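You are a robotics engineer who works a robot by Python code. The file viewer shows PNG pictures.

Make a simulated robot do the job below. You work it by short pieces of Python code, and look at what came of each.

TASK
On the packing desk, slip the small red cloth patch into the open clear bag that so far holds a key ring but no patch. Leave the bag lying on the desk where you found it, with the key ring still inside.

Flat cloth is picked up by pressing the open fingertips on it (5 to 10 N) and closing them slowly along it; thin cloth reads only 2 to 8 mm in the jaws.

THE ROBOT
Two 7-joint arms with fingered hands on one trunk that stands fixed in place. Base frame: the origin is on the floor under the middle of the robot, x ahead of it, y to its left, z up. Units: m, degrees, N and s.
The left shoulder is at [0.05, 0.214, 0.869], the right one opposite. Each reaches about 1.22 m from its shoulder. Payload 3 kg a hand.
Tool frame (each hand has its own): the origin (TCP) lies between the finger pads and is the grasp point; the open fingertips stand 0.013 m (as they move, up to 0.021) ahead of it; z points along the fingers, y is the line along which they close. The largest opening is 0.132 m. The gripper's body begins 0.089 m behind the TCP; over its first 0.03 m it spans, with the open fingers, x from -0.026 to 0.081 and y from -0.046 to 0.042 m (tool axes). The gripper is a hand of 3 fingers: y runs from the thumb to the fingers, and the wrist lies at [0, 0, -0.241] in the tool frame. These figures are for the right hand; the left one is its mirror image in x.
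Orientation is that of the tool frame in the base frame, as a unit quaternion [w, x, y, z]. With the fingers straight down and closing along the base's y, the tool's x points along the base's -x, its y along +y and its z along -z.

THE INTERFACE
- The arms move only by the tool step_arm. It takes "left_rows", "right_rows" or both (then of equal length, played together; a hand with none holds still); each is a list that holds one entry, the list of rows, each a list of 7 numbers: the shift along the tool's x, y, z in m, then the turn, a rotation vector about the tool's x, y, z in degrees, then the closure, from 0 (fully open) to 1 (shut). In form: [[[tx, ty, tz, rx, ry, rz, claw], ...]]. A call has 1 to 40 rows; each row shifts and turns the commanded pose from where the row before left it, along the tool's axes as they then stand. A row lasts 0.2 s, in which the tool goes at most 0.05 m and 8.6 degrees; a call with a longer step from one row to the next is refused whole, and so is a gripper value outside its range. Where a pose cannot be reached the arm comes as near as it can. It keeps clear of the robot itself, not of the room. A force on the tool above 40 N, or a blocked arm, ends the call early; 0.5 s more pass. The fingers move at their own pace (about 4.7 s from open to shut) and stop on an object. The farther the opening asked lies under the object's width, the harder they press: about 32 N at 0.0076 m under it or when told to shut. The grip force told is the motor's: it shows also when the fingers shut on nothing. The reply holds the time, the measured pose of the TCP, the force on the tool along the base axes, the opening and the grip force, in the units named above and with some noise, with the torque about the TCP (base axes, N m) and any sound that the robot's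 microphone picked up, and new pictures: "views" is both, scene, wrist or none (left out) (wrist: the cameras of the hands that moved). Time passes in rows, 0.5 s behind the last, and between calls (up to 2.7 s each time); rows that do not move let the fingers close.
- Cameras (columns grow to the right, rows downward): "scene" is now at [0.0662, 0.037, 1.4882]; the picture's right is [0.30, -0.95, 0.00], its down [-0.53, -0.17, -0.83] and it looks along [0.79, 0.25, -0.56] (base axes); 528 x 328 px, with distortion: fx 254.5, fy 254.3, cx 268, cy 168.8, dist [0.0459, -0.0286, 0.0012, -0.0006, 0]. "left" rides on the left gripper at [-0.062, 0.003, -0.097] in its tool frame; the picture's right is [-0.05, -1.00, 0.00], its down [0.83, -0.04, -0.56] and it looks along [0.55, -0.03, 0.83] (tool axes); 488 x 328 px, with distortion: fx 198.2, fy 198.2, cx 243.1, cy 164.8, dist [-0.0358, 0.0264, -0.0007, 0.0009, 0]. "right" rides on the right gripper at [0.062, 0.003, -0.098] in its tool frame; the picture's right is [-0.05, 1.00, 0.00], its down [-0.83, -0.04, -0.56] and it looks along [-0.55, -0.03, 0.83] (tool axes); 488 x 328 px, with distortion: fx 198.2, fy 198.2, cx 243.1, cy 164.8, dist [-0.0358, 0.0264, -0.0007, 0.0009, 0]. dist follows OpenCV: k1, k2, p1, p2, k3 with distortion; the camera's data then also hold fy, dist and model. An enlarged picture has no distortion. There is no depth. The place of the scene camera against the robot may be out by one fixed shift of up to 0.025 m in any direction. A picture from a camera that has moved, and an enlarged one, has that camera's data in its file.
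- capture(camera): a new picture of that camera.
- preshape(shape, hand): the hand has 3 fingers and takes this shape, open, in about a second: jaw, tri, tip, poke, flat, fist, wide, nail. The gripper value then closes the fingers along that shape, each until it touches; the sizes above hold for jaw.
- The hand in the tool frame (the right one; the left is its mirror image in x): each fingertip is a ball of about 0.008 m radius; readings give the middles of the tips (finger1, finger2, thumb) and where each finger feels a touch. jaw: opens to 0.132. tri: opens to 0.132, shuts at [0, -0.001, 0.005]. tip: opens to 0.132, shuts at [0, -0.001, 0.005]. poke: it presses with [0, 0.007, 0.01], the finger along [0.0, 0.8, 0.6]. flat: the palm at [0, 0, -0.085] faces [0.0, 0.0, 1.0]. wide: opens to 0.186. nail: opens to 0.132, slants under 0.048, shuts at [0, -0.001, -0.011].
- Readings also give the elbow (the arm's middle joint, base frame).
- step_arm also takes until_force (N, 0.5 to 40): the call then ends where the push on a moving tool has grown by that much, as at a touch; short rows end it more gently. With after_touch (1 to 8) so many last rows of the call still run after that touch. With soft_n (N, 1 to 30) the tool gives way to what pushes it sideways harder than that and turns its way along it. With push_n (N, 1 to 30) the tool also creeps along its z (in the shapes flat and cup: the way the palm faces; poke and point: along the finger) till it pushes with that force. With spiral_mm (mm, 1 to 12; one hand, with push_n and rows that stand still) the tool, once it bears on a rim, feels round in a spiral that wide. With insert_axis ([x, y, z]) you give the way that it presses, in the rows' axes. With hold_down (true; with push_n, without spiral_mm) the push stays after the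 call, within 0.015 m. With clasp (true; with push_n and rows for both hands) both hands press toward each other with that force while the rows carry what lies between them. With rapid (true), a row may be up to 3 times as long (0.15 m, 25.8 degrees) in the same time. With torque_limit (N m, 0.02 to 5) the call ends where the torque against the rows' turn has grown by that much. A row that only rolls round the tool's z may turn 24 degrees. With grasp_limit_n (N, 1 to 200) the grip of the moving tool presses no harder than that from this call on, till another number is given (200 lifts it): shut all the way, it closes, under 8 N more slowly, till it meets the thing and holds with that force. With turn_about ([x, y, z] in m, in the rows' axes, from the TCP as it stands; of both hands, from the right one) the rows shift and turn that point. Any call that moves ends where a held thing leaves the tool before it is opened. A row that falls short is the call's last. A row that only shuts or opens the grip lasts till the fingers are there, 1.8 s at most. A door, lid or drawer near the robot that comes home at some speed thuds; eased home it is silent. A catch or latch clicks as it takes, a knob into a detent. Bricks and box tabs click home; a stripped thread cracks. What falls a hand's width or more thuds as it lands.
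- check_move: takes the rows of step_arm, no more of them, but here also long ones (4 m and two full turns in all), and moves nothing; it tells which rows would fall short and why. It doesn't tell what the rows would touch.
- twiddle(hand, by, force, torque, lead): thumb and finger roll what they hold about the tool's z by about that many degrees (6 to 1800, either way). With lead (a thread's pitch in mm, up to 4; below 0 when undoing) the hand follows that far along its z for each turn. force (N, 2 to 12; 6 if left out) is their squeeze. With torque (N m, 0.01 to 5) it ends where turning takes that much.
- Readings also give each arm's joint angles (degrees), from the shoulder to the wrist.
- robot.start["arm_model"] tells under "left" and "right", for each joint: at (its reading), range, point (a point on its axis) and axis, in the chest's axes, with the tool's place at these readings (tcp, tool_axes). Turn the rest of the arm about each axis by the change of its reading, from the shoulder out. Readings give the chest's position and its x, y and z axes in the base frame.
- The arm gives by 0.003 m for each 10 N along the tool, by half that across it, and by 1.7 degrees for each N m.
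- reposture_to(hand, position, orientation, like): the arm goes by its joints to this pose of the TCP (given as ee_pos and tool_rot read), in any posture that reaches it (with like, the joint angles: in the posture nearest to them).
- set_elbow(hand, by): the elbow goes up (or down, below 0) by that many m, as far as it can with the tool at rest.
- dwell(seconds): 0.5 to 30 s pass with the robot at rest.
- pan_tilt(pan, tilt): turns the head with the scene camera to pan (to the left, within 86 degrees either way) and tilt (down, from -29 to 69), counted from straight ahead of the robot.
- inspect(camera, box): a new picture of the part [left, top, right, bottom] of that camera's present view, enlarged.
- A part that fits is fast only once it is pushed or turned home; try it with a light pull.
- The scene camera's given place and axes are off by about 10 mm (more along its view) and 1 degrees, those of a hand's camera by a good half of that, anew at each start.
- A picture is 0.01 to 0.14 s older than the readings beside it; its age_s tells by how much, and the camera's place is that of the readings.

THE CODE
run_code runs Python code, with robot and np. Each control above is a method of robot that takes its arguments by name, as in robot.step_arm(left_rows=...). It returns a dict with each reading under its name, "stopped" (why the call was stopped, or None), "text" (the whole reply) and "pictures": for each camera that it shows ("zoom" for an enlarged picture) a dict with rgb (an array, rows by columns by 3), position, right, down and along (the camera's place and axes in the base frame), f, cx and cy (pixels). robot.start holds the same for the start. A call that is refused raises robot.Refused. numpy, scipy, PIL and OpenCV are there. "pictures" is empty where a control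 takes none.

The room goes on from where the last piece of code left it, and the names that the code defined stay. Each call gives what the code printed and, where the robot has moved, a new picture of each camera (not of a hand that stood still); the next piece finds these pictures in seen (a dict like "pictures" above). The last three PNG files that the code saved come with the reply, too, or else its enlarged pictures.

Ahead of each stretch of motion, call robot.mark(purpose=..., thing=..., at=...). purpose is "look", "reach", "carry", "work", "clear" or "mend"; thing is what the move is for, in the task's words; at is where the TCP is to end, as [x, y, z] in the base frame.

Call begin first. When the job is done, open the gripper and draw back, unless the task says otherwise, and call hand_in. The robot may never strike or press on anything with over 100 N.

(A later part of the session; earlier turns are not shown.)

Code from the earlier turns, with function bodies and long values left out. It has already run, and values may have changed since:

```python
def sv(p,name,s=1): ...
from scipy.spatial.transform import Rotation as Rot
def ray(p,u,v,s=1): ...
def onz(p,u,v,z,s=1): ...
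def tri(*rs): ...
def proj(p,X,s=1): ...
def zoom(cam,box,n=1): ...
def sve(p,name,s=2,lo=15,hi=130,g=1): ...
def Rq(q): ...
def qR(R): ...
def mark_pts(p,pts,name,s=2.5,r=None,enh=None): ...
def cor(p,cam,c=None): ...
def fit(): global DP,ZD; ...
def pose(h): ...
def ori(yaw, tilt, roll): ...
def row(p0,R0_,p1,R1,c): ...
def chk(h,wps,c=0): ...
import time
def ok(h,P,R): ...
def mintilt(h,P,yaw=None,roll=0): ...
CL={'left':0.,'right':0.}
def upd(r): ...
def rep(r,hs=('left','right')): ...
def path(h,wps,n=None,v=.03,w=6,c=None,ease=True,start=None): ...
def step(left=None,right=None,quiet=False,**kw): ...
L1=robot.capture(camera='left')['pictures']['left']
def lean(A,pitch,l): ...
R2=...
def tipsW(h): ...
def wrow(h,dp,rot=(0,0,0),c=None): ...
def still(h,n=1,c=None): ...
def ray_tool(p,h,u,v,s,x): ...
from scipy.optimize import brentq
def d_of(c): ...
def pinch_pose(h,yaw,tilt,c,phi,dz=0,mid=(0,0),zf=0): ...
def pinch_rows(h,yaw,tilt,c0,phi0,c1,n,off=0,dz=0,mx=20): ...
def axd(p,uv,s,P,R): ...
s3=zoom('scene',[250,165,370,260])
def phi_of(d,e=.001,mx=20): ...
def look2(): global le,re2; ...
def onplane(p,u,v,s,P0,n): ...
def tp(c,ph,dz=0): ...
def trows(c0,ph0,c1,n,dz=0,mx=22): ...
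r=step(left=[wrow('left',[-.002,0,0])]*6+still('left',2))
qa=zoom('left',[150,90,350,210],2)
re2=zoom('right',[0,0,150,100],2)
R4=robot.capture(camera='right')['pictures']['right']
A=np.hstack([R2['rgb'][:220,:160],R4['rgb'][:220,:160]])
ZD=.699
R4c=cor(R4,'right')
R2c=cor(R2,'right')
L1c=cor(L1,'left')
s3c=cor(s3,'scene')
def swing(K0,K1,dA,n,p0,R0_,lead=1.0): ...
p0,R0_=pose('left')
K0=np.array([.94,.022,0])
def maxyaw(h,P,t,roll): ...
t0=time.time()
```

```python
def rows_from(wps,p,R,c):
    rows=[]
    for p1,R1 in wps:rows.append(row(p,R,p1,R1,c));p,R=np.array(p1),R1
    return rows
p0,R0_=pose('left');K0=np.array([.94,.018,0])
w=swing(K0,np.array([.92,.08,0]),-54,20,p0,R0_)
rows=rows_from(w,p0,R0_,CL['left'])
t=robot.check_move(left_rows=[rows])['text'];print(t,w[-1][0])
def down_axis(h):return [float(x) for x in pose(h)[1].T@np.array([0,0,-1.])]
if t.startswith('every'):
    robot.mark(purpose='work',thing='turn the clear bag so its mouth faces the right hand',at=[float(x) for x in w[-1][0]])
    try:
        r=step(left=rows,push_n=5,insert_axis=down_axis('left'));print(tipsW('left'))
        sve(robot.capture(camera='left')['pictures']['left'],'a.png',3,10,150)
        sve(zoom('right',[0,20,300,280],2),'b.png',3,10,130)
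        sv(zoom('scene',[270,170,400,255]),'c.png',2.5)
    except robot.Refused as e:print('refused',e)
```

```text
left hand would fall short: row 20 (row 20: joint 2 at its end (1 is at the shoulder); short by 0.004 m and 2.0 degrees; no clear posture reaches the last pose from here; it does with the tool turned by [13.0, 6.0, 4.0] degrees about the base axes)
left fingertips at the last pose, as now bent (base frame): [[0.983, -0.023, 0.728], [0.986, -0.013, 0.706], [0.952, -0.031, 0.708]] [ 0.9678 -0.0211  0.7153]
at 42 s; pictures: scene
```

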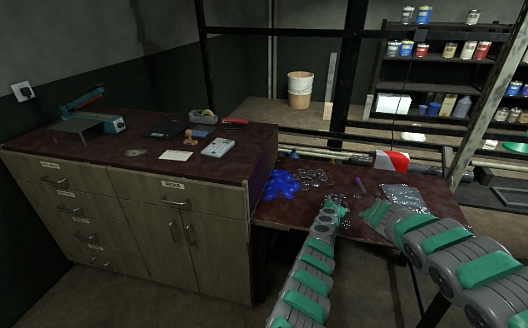

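```python
w=swing(K0,np.array([.92,.078,0]),-50,18,p0,R0_)
rows=rows_from(w,p0,R0_,CL['left'])
t=robot.check_move(left_rows=[rows])['text'];print(t,w[-1][0])
def look3():
    global va,vb,vc
    va=zoom('left',[60,40,430,290],2);sve(va,'a.png',3,10,150)
    vb=zoom('right',[0,20,300,280],2);sve(vb,'b.png',3,10,130)
    vc=zoom('scene',[270,170,400,255]);sv(vc,'c.png',2.5)
if t.startswith('every'):
    robot.mark(purpose='work',thing='turn the clear bag so its mouth faces the right hand',at=[float(x) for x in w[-1][0]])
    try:
        r=step(left=rows,push_n=5,insert_axis=down_axis('left'));print(tipsW('left'));look3()
    except robot.Refused as e:print('refused',e)
```

```text
every row is in reach
left fingertips at the last pose, as now bent (base frame): [[0.99, -0.02, 0.728], [0.993, -0.01, 0.706], [0.96, -0.031, 0.708]] [ 0.9747 -0.0196  0.7153]
stopped: None t 46.4
left {'ee_pos': [0.9734, -0.0198, 0.7156], 'tool_rot': [0.552, 0.484, 0.647, -0.206], 'force': [-1.2, -0.7, 6.1], 'torque': [-0.03, -0.05, -0.04], 'width': 0.0197, 'finger_force': 0.2, 'shape': 'jaw', 'fingertips': [[-0.0121, 0.0178, 0.0057], [0.0113, 0.0169, 0.0056], [0.0007, -0.0206, 0.0043]], 'touch': [None, None, [0.0079, -0.022, 0.0066]], 'joint angles': [-13.7, 37.8, 10.7, -1.8, 85.9, 21.0, -24.2], "joints allow a turn about the tool's z of": [140.0, -200.0]}
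[array([ 0.9906, -0.0212,  0.7297]), array([ 0.9916, -0.0122,  0.7081]), array([ 0.9581, -0.0322,  0.7081])]
at 47 s; pictures: scene, left, a.png, b.png, c.png
```

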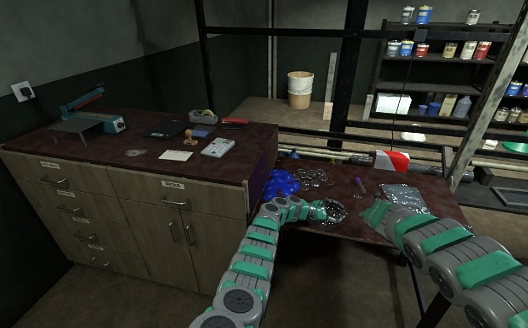

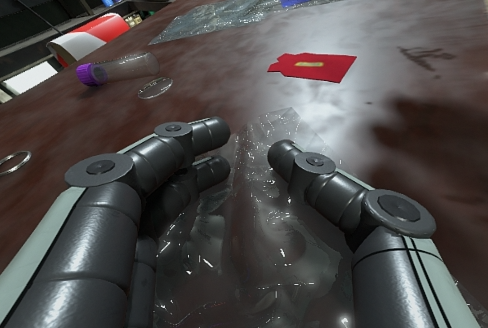

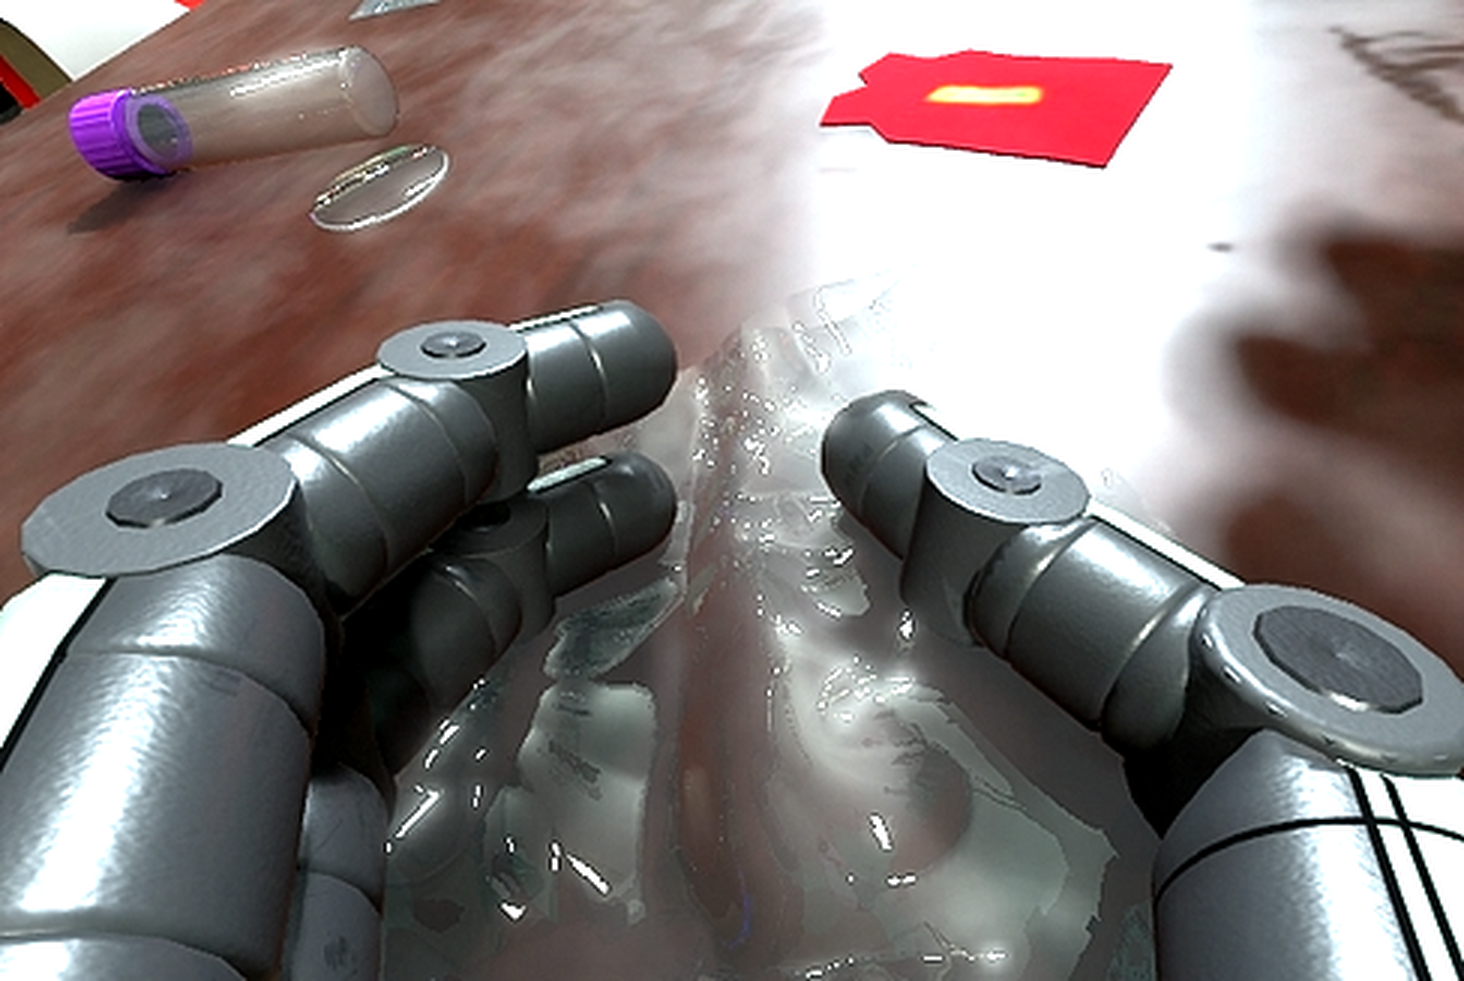

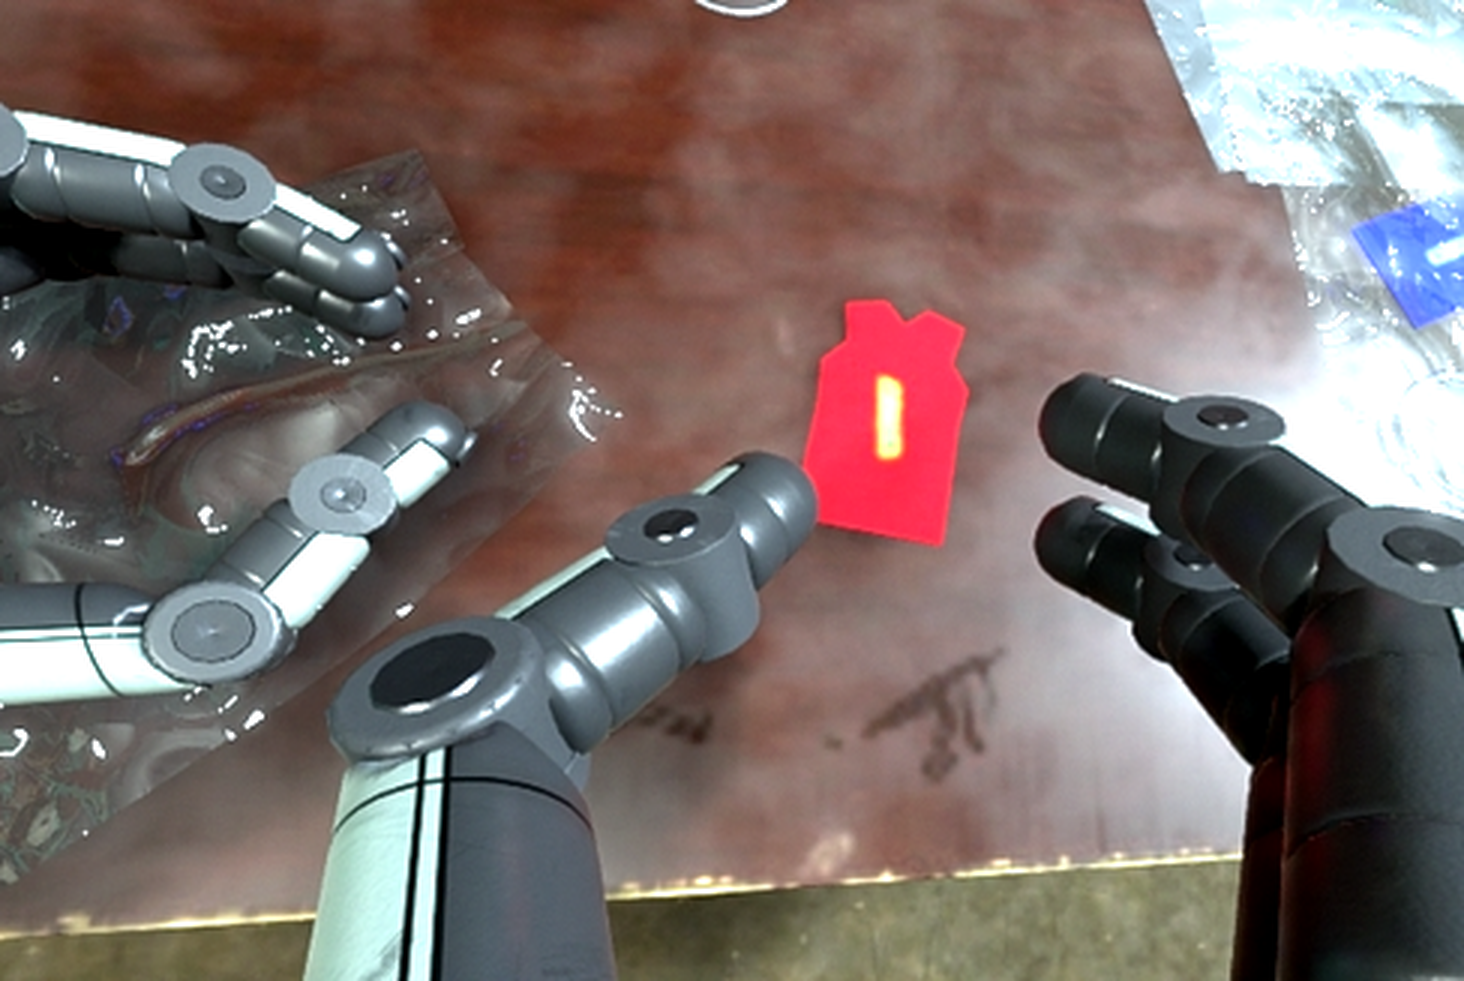

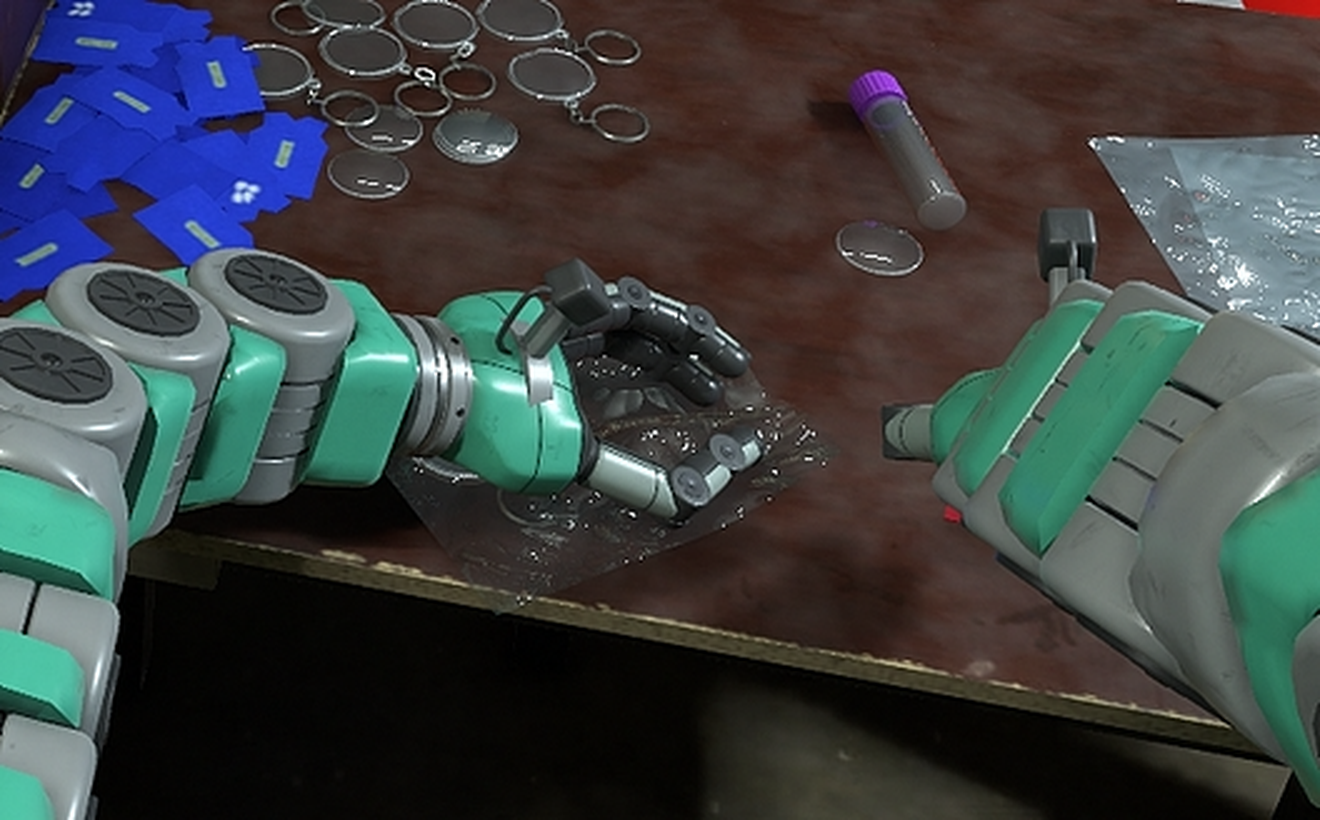

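```python
qb=zoom('right',[30,45,140,160],4);sve(qb,'a.png',3,25,115)
qc=zoom('scene',[300,195,366,240],4);sve(qc,'b.png',2.7,15,110)
B_=cor(vb,'right');C_=cor(vc,'scene')
print('FL',onz(B_,416,152,.702,3),'FR',onz(B_,625,415,.704,3),tri(ray(B_,625,415,3),ray(C_,832,460,2.5)))
print('NR',onz(C_,497,616,.703,2.5),'bottom edge',onz(C_,390,478,.703,2.5),'ring',onz(C_,530,502,.702,2.5),'seam',onz(B_,300,690,.704,3),onz(B_,10,883,.704,3))
```

```text
FL [ 1.0434 -0.0125  0.702 ] FR [ 0.9729 -0.0752  0.704 ] (array([ 0.978 , -0.0717,  0.6929]), [0.0005359833397075044, 0.0005359833397073485])
NR [0.8307 0.0582 0.703 ] bottom edge [0.8963 0.1155 0.703 ] ring [0.9015 0.0545 0.702 ] seam [ 0.9019 -0.0174  0.704 ] [0.8633 0.0243 0.704 ]
at 47 s; pictures: a.png, b.png
```

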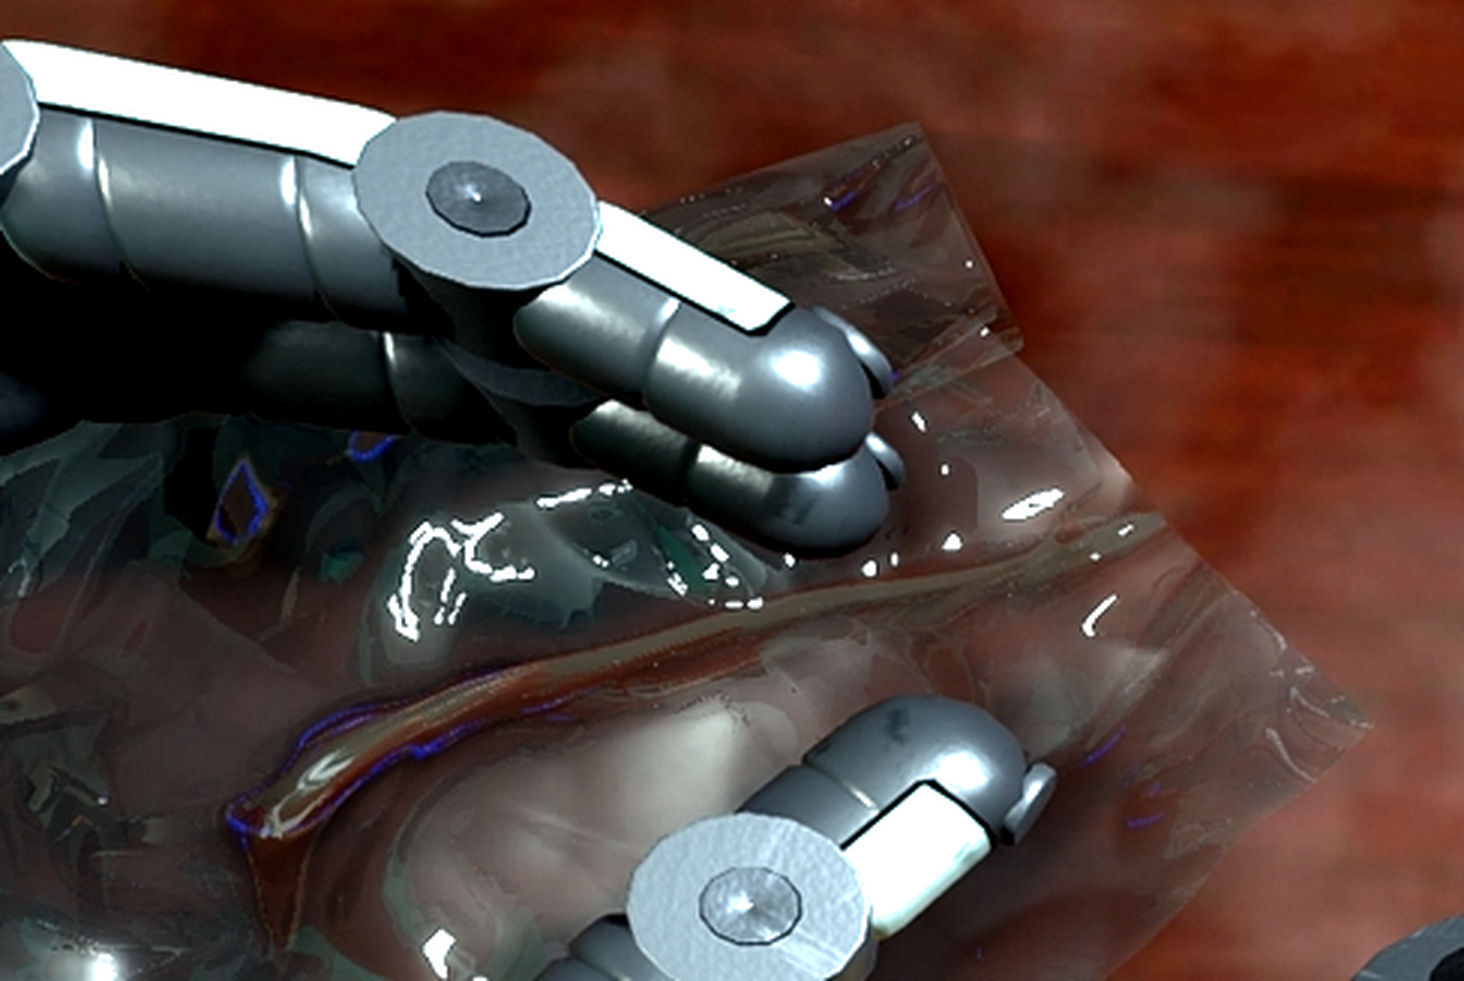

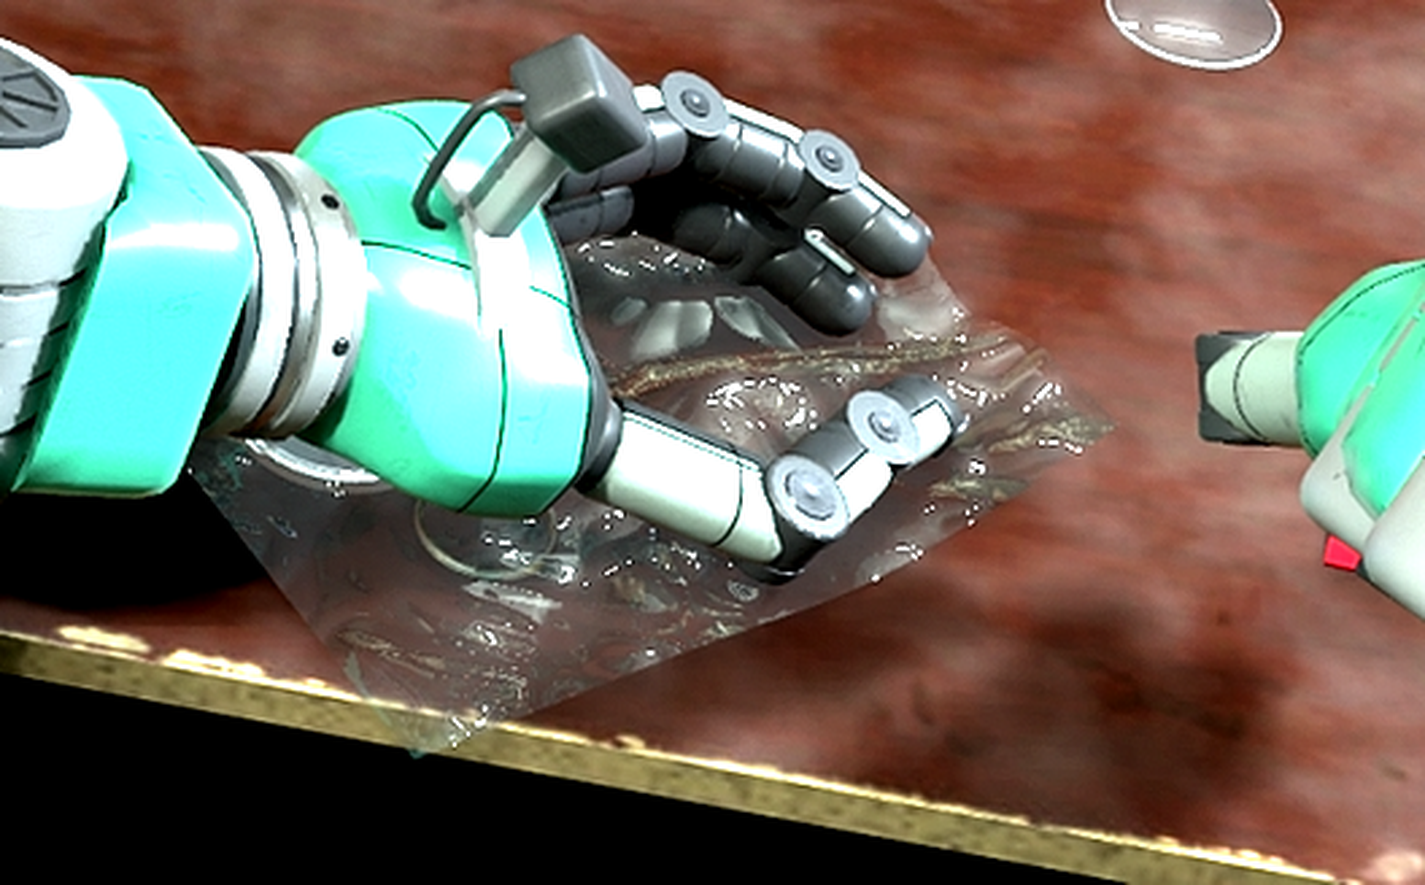

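```python
def fpose(h,yaw,t,c,ph,F):
    # pose with the lower finger's tip centre at F
    d=d_of(c);sx=1 if h=='left' else -1
    R=ori(yaw,t,ph if h=='left' else 180-ph)
    return np.array(F)-R@np.array([.012*sx,d/2-.0005,.005]),R
def phi_h(c,dh,t=72):
    # roll that puts the thumb's centre dh above the lower finger's
    d=d_of(c);return np.degrees(brentq(lambda f:np.sin(np.radians(t))*(.012*np.cos(f)-d*np.sin(f))+.0003-dh,-1.0,1.2))
YAW=-52;T=72;c0=(.149-.094)/.132;PH=phi_h(c0,.0025);F=np.array([1.004,-.002])
p0,R0_=pose('left')
pa,Ra=fpose('left',YAW,T,c0,PH,np.r_[F,.724]);pb,_=fpose('left',YAW,T,c0,PH,np.r_[F,.712]);pc,_=fpose('left',YAW,T,c0,PH,np.r_[F,.7085])
cc=CL['left'];pu=p0+[0,0,.017]
rows=path('left',[(pu,R0_)],n=2,start=(p0-[0,0,.002],R0_))
r2=path('left',[(pa,Ra)],n=11,start=(pu,R0_),c=c0)
r3=path('left',[(pb,Ra)],n=3,start=(pa,Ra))+path('left',[(pc,Ra)],n=2,start=(pb,Ra))
for x in r3:x[6]=c0
rows+=r2+r3
t=robot.check_move(left_rows=[rows])['text'];print(t,PH)
if t.startswith('every'):
    robot.mark(purpose='reach',thing='the near seam at the mouth of the clear bag',at=[float(x) for x in pc])
    r=step(left=rows);print(tipsW('left'))
    r=step(left=still('left',4),push_n=3,insert_axis=down_axis('left'));print(tipsW('left'))
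    va=zoom('left',[100,70,400,260],2);sve(va,'a.png',3,20,230)
    qb=zoom('right',[0,45,170,200],3);sve(qb,'b.png',3,20,120)
    qc=zoom('scene',[300,195,366,240],3);sve(qc,'c.png',2.7,15,110)
```

```text
every row is in reach
left fingertips at the last pose, as now bent (base frame): [[0.984, -0.025, 0.729], [0.981, -0.019, 0.706], [0.951, -0.043, 0.714]] 5.876242525021088
stopped: None t 50.6
left {'ee_pos': [0.9653, -0.0288, 0.7177], 'tool_rot': [0.537, 0.397, 0.708, -0.231], 'force': [0.6, 0.5, -0.2], 'torque': [-0.01, -0.02, 0.0], 'width': 0.0765, 'finger_force': 0.1, 'shape': 'jaw', 'fingertips': [[-0.0118, 0.0467, 0.0063], [0.012, 0.0456, 0.0048], [-0.0005, -0.0471, 0.0049]], 'joint angles': [-12.2, 32.2, 8.5, 6.9, 93.5, 18.0, -35.2], "joints allow a turn about the tool's z of": [150.0, -210.0]}
[array([ 1.008 , -0.0102,  0.7315]), array([ 1.0037, -0.0023,  0.7094]), array([ 0.93  , -0.0599,  0.7119])]
stopped: None t 51.8
left {'ee_pos': [0.9645, -0.0286, 0.7158], 'tool_rot': [0.539, 0.396, 0.707, -0.23], 'force': [0.2, 0.5, 3.5], 'mean force': [0.08, -0.09, 1.49], 'torque': [0.06, -0.12, -0.01], 'width': 0.0774, 'finger_force': 0.0, 'shape': 'jaw', 'fingertips': [[-0.0118, 0.0467, 0.0063], [0.012, 0.0456, 0.0048], [-0.0005, -0.0471, 0.0049]], 'joint angles': [-12.2, 32.4, 8.5, 6.8, 93.7, 18.0, -35.4], "joints allow a turn about the tool's z of": [150.0, -210.0]}
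[array([ 1.0071, -0.0099,  0.7297]), array([ 1.0029, -0.002 ,  0.7076]), array([ 0.9293, -0.0598,  0.7099])]
at 52 s; pictures: scene, left, a.png, b.png, c.png
```

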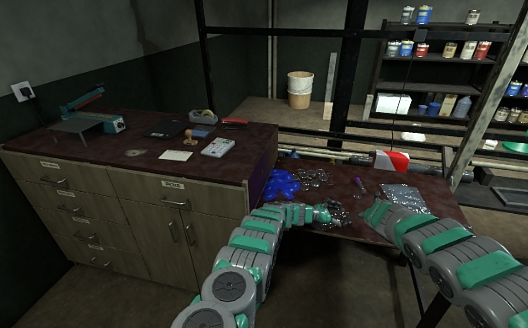

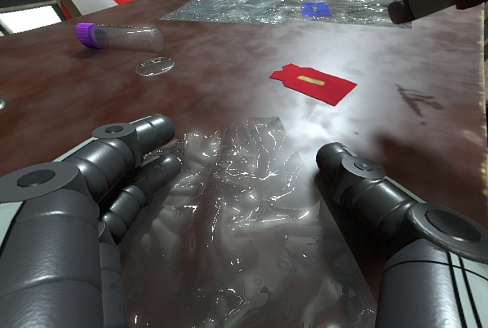

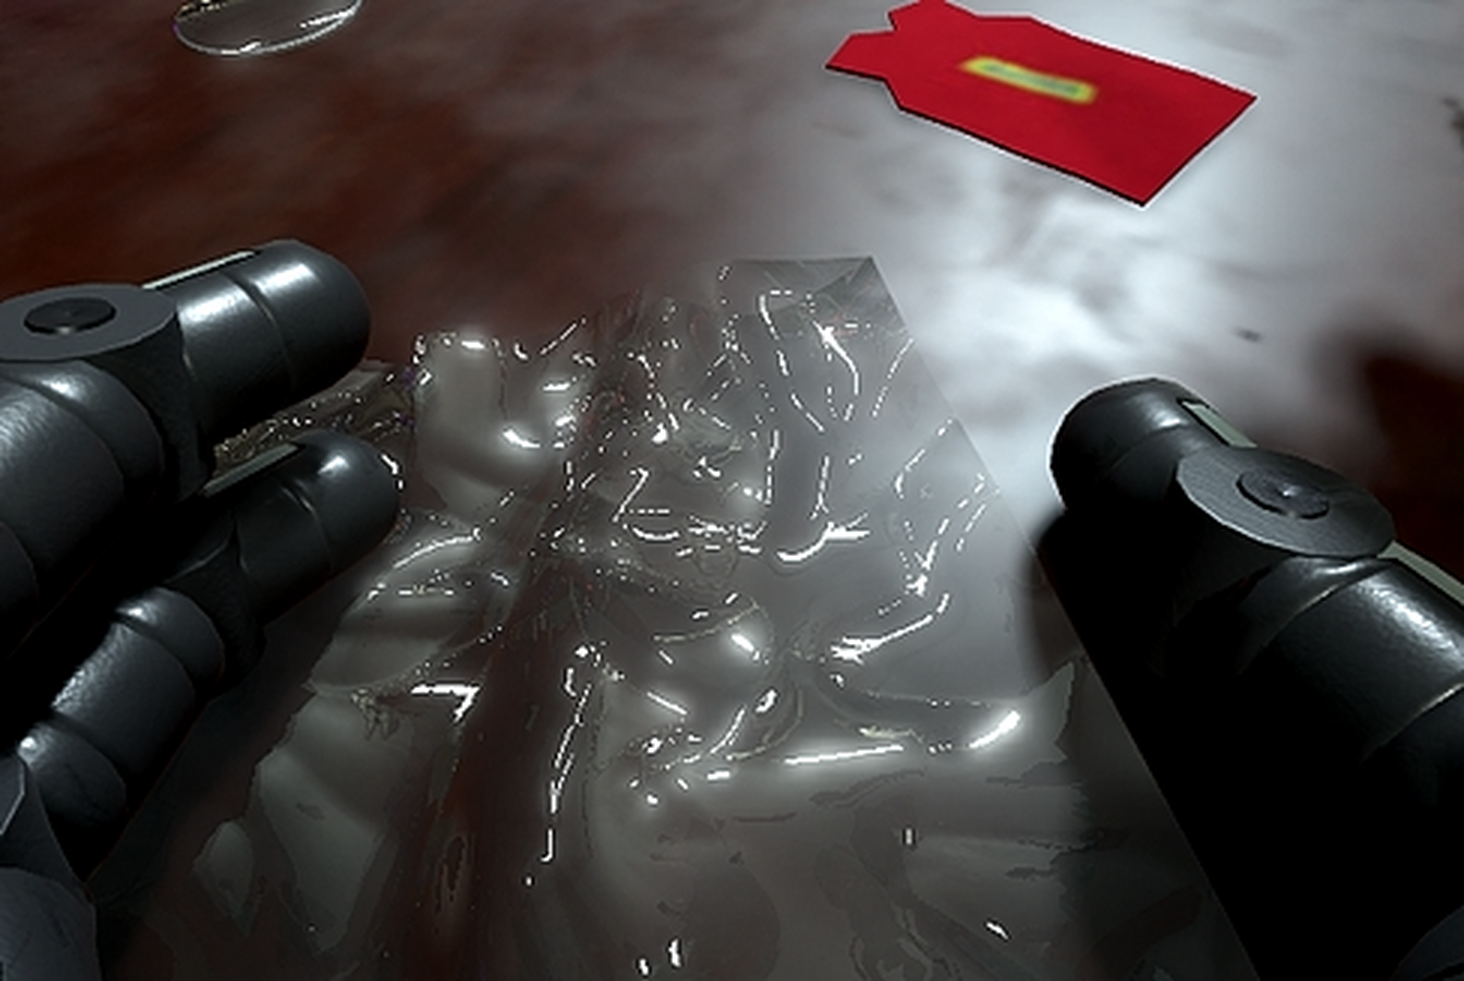

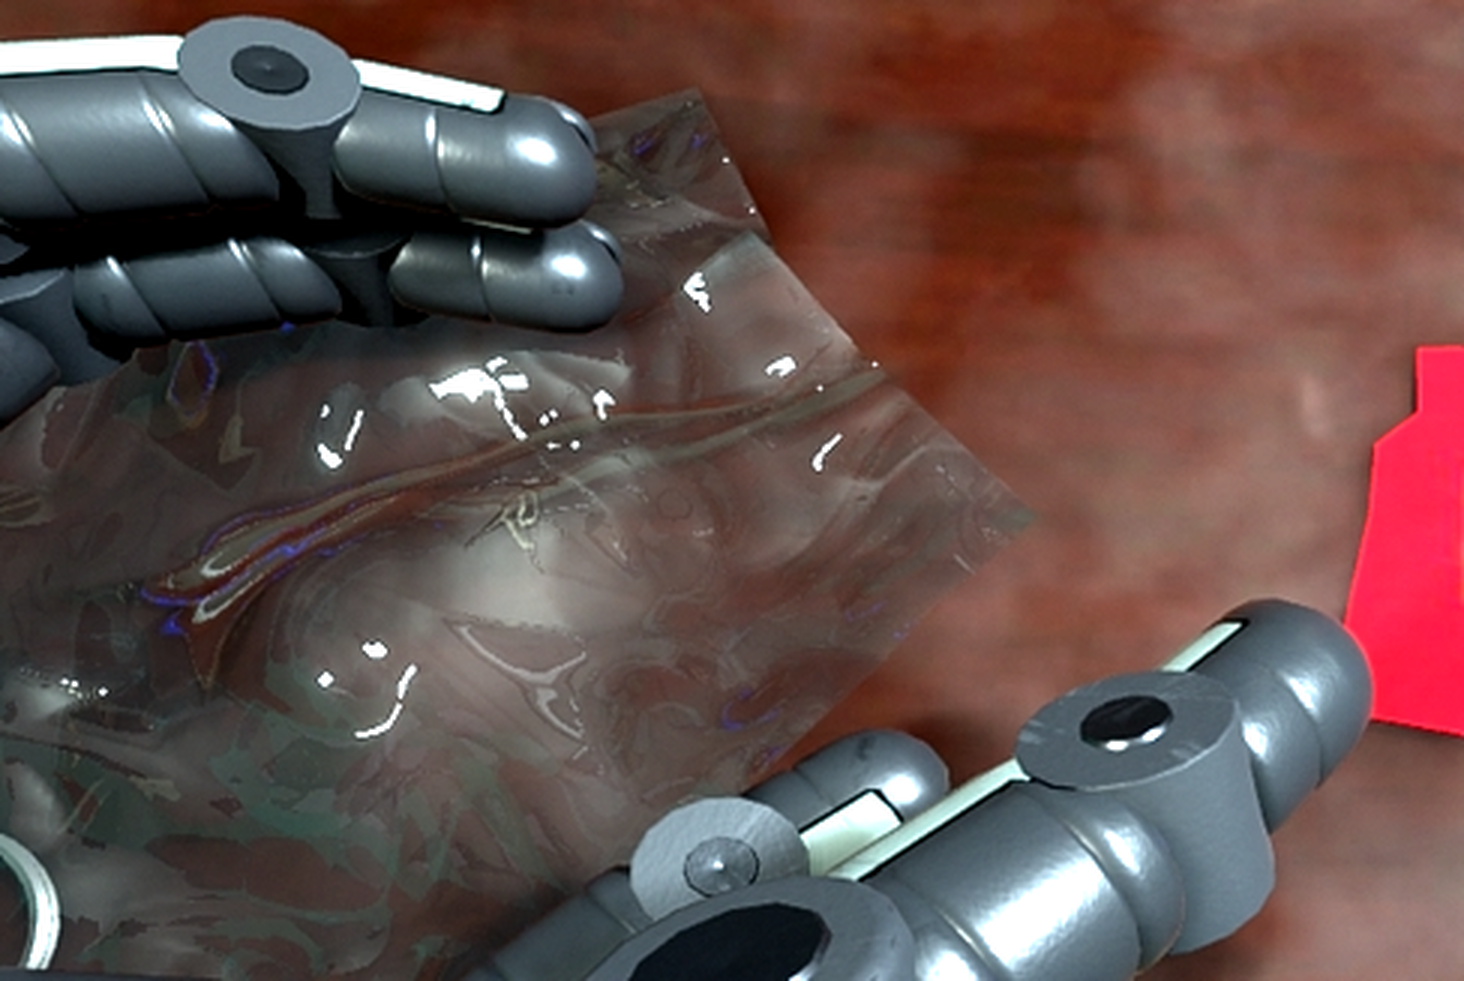

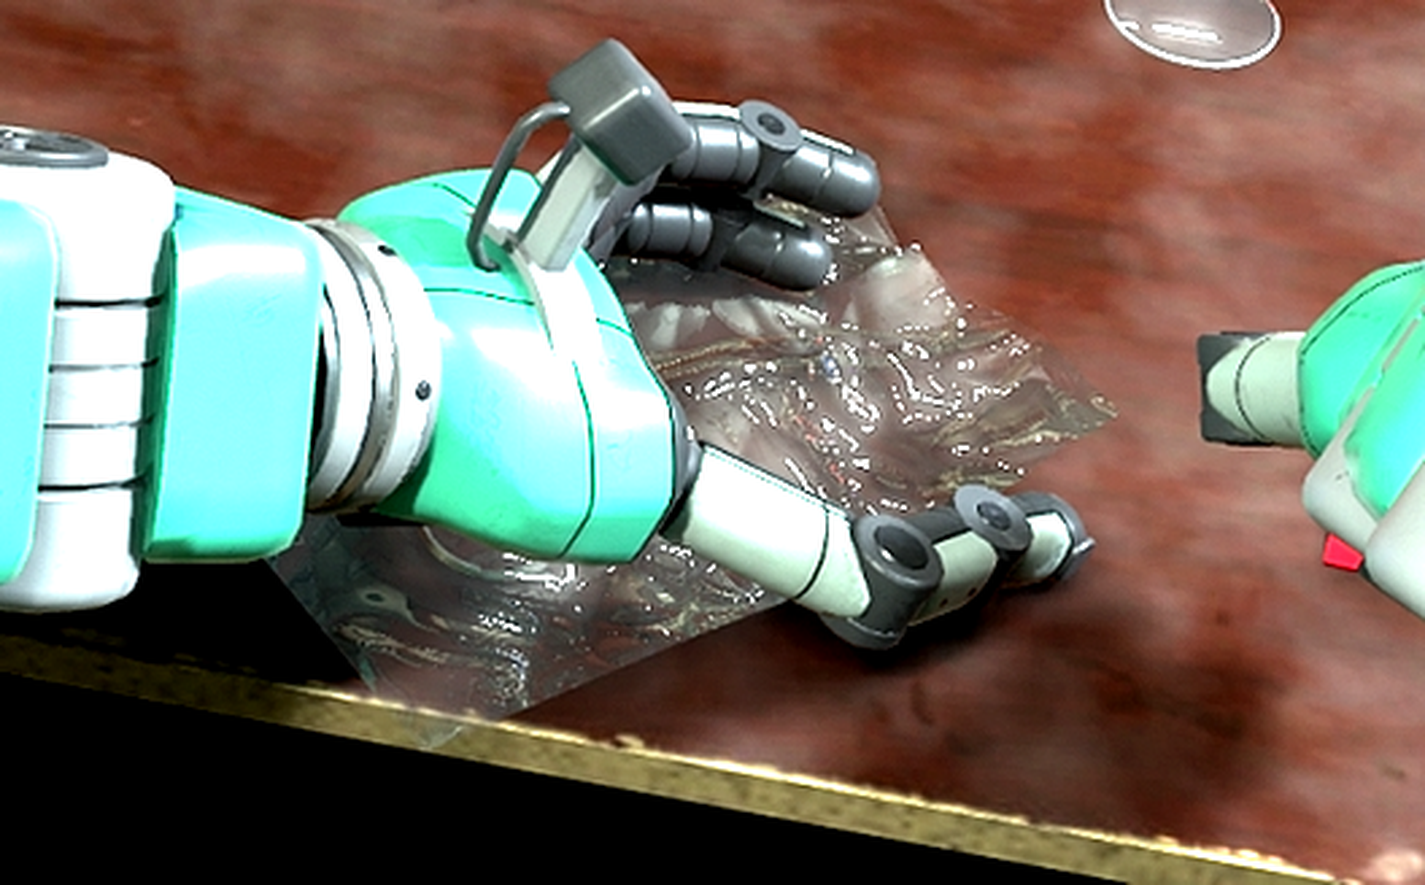

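```python
def frows(h,yaw,t,c0,ph0,c1,dh0,dh1,n):
    p,R=fpose(h,yaw,t,c0,ph0,[0,0,0]);rows=[]
    for i in range(1,n+1):
        c=c0+(c1-c0)*i/n;ph=phi_h(c,dh0+(dh1-dh0)*i/n,t);p1,R1=fpose(h,yaw,t,c,ph,[0,0,0]);rows.append(row(p,R,p1,R1,c));p,R=p1,R1
    return rows,ph
c1=c0+.02/.132
rows,PH=frows('left',YAW,T,c0,PH,c1,.002,.002,5)
robot.mark(purpose='work',thing='squeeze the mouth of the clear bag open',at=[.972,-.022,.716])
r=step(left=rows+still('left',1,c1));print(tipsW('left'))
def look4():
    global va,qb,qc
    va=zoom('left',[100,70,400,260],2);sve(va,'a.png',3,20,200)
    qb=zoom('right',[0,45,170,200],3);sve(qb,'b.png',3,20,120)
    qc=zoom('scene',[300,195,366,240],3);sve(qc,'c.png',2.7,15,110)
look4()
```

```text
stopped: None t 53.5
left {'ee_pos': [0.9733, -0.0228, 0.7162], 'tool_rot': [0.543, 0.408, 0.7, -0.22], 'force': [0.0, -0.5, 2.6], 'torque': [0.02, -0.07, -0.03], 'width': 0.0584, 'finger_force': 0.0, 'shape': 'jaw', 'fingertips': [[-0.0115, 0.0358, 0.0054], [0.0122, 0.0398, 0.0065], [0.0, -0.0375, 0.0036]], 'touch': [None, None, [0.0065, -0.0412, 0.0095]], 'joint angles': [-11.6, 33.0, 8.2, 5.7, 92.3, 18.0, -34.3], "joints allow a turn about the tool's z of": [150.0, -200.0]}
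[array([ 1.0063, -0.0103,  0.7302]), array([ 1.0084, -0.0009,  0.7081]), array([ 0.945 , -0.0469,  0.71  ])]
at 53 s; pictures: scene, left, a.png, b.png, c.png
```

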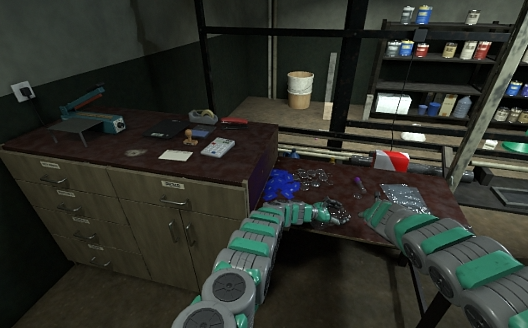

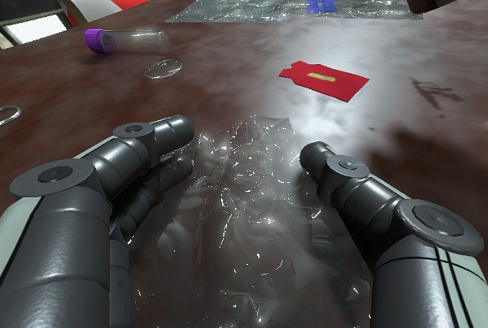

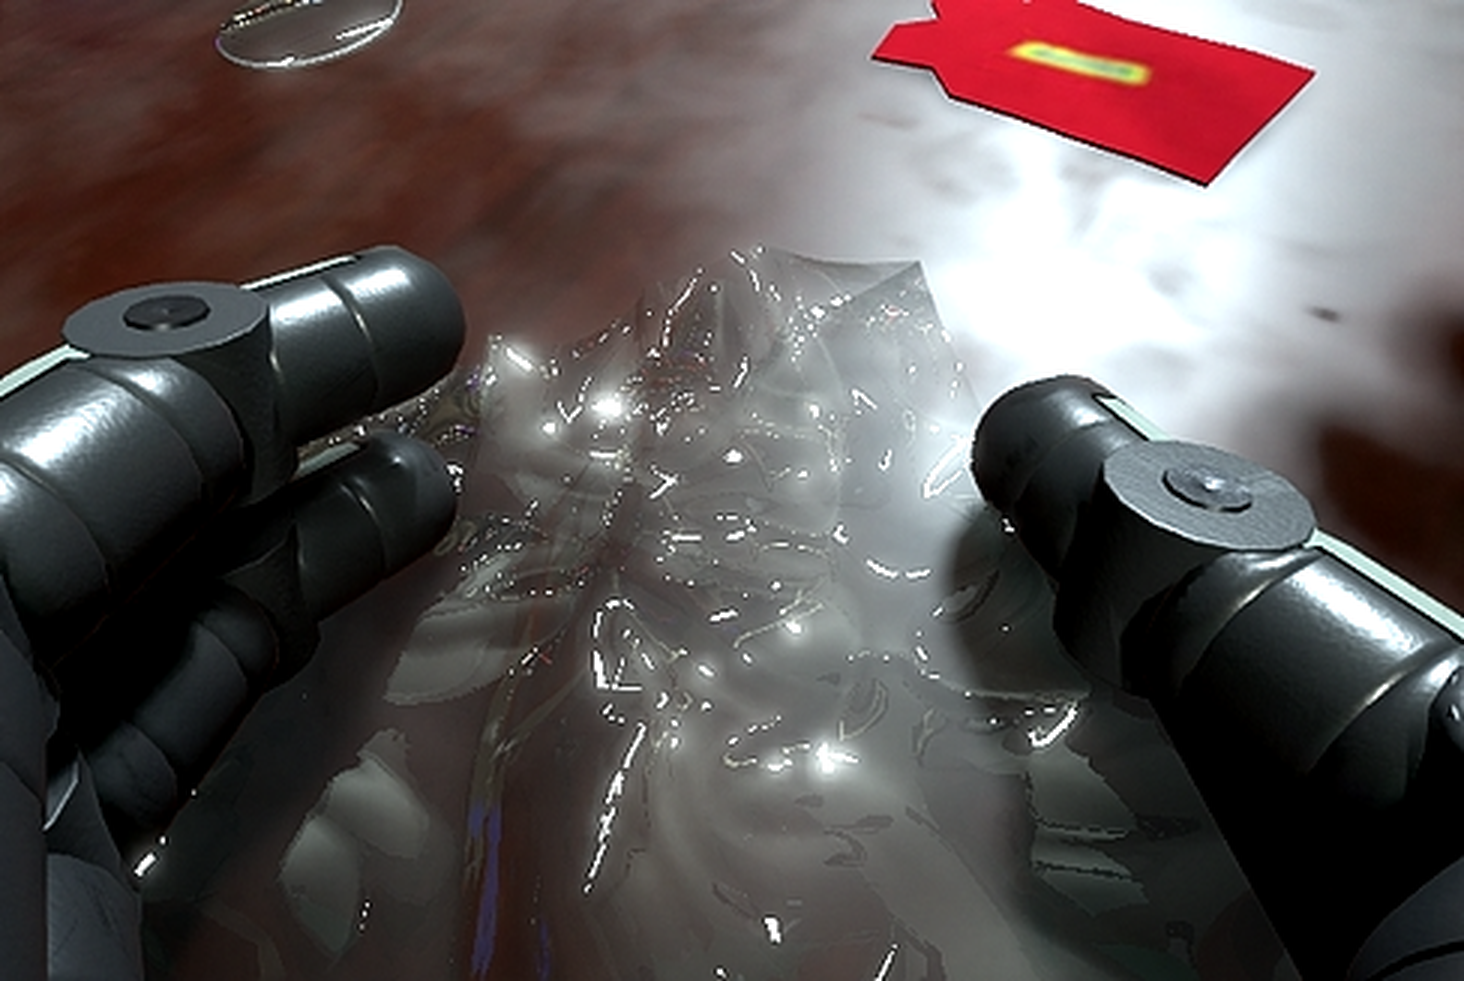

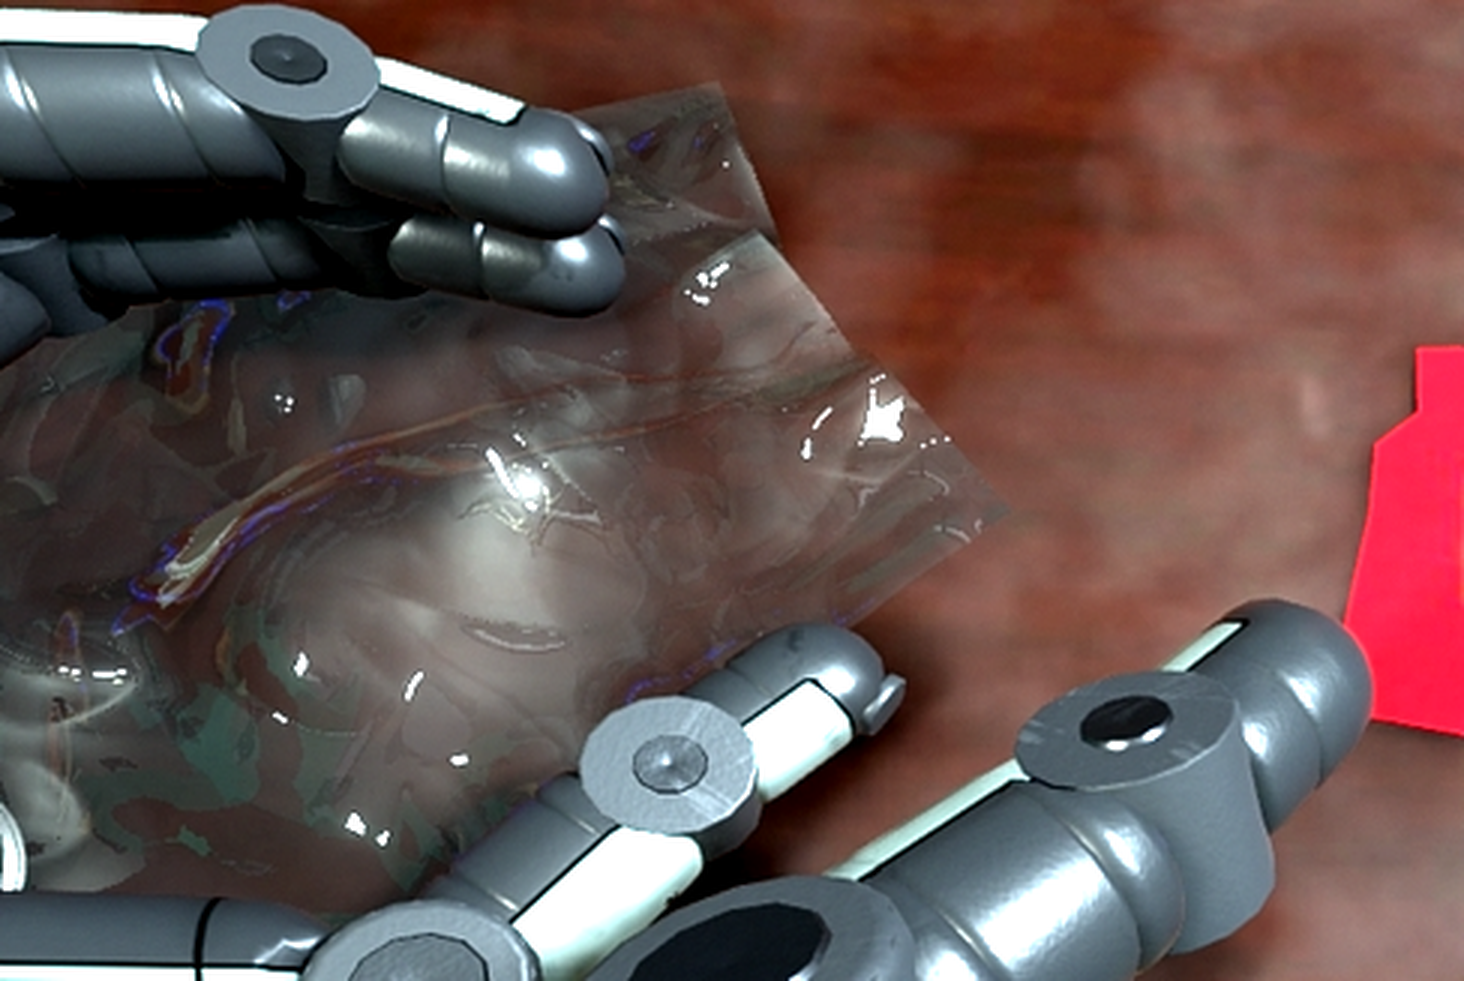

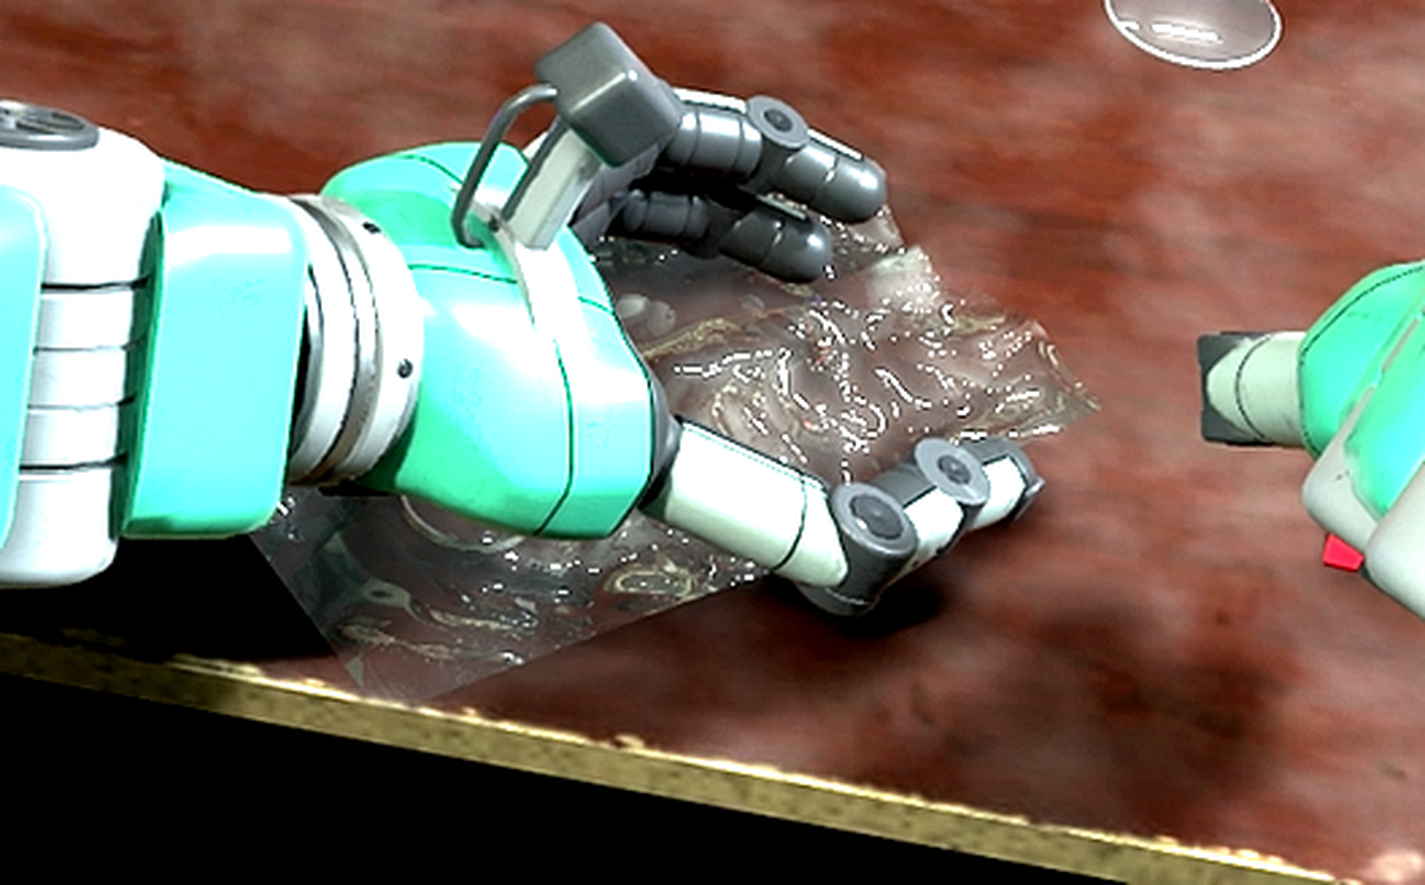

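```python
from scipy.ndimage import gaussian_filter
def svl(p,name,s=3,sig=25,k=2.2):
    a=np.log(np.asarray(p['rgb'],float)+8);m=gaussian_filter(a.mean(2),sig)[...,None]
    g=a.mean(2,keepdims=True);b=(g-m)*k+(a-g)*.6
    sv({'rgb':np.clip(128+128*b,0,255)},name,s)
qa=zoom('left',[180,100,320,180],5);svl(qa,'a.png',3,20,2.5)
q2=zoom('right',[60,55,135,130],5);svl(q2,'b.png',3,25,2.5)
q3=zoom('scene',[326,198,358,224],5);svl(q3,'c.png',2.5,40,2)
```

```text
at 53 s; pictures: a.png, b.png, c.png
```

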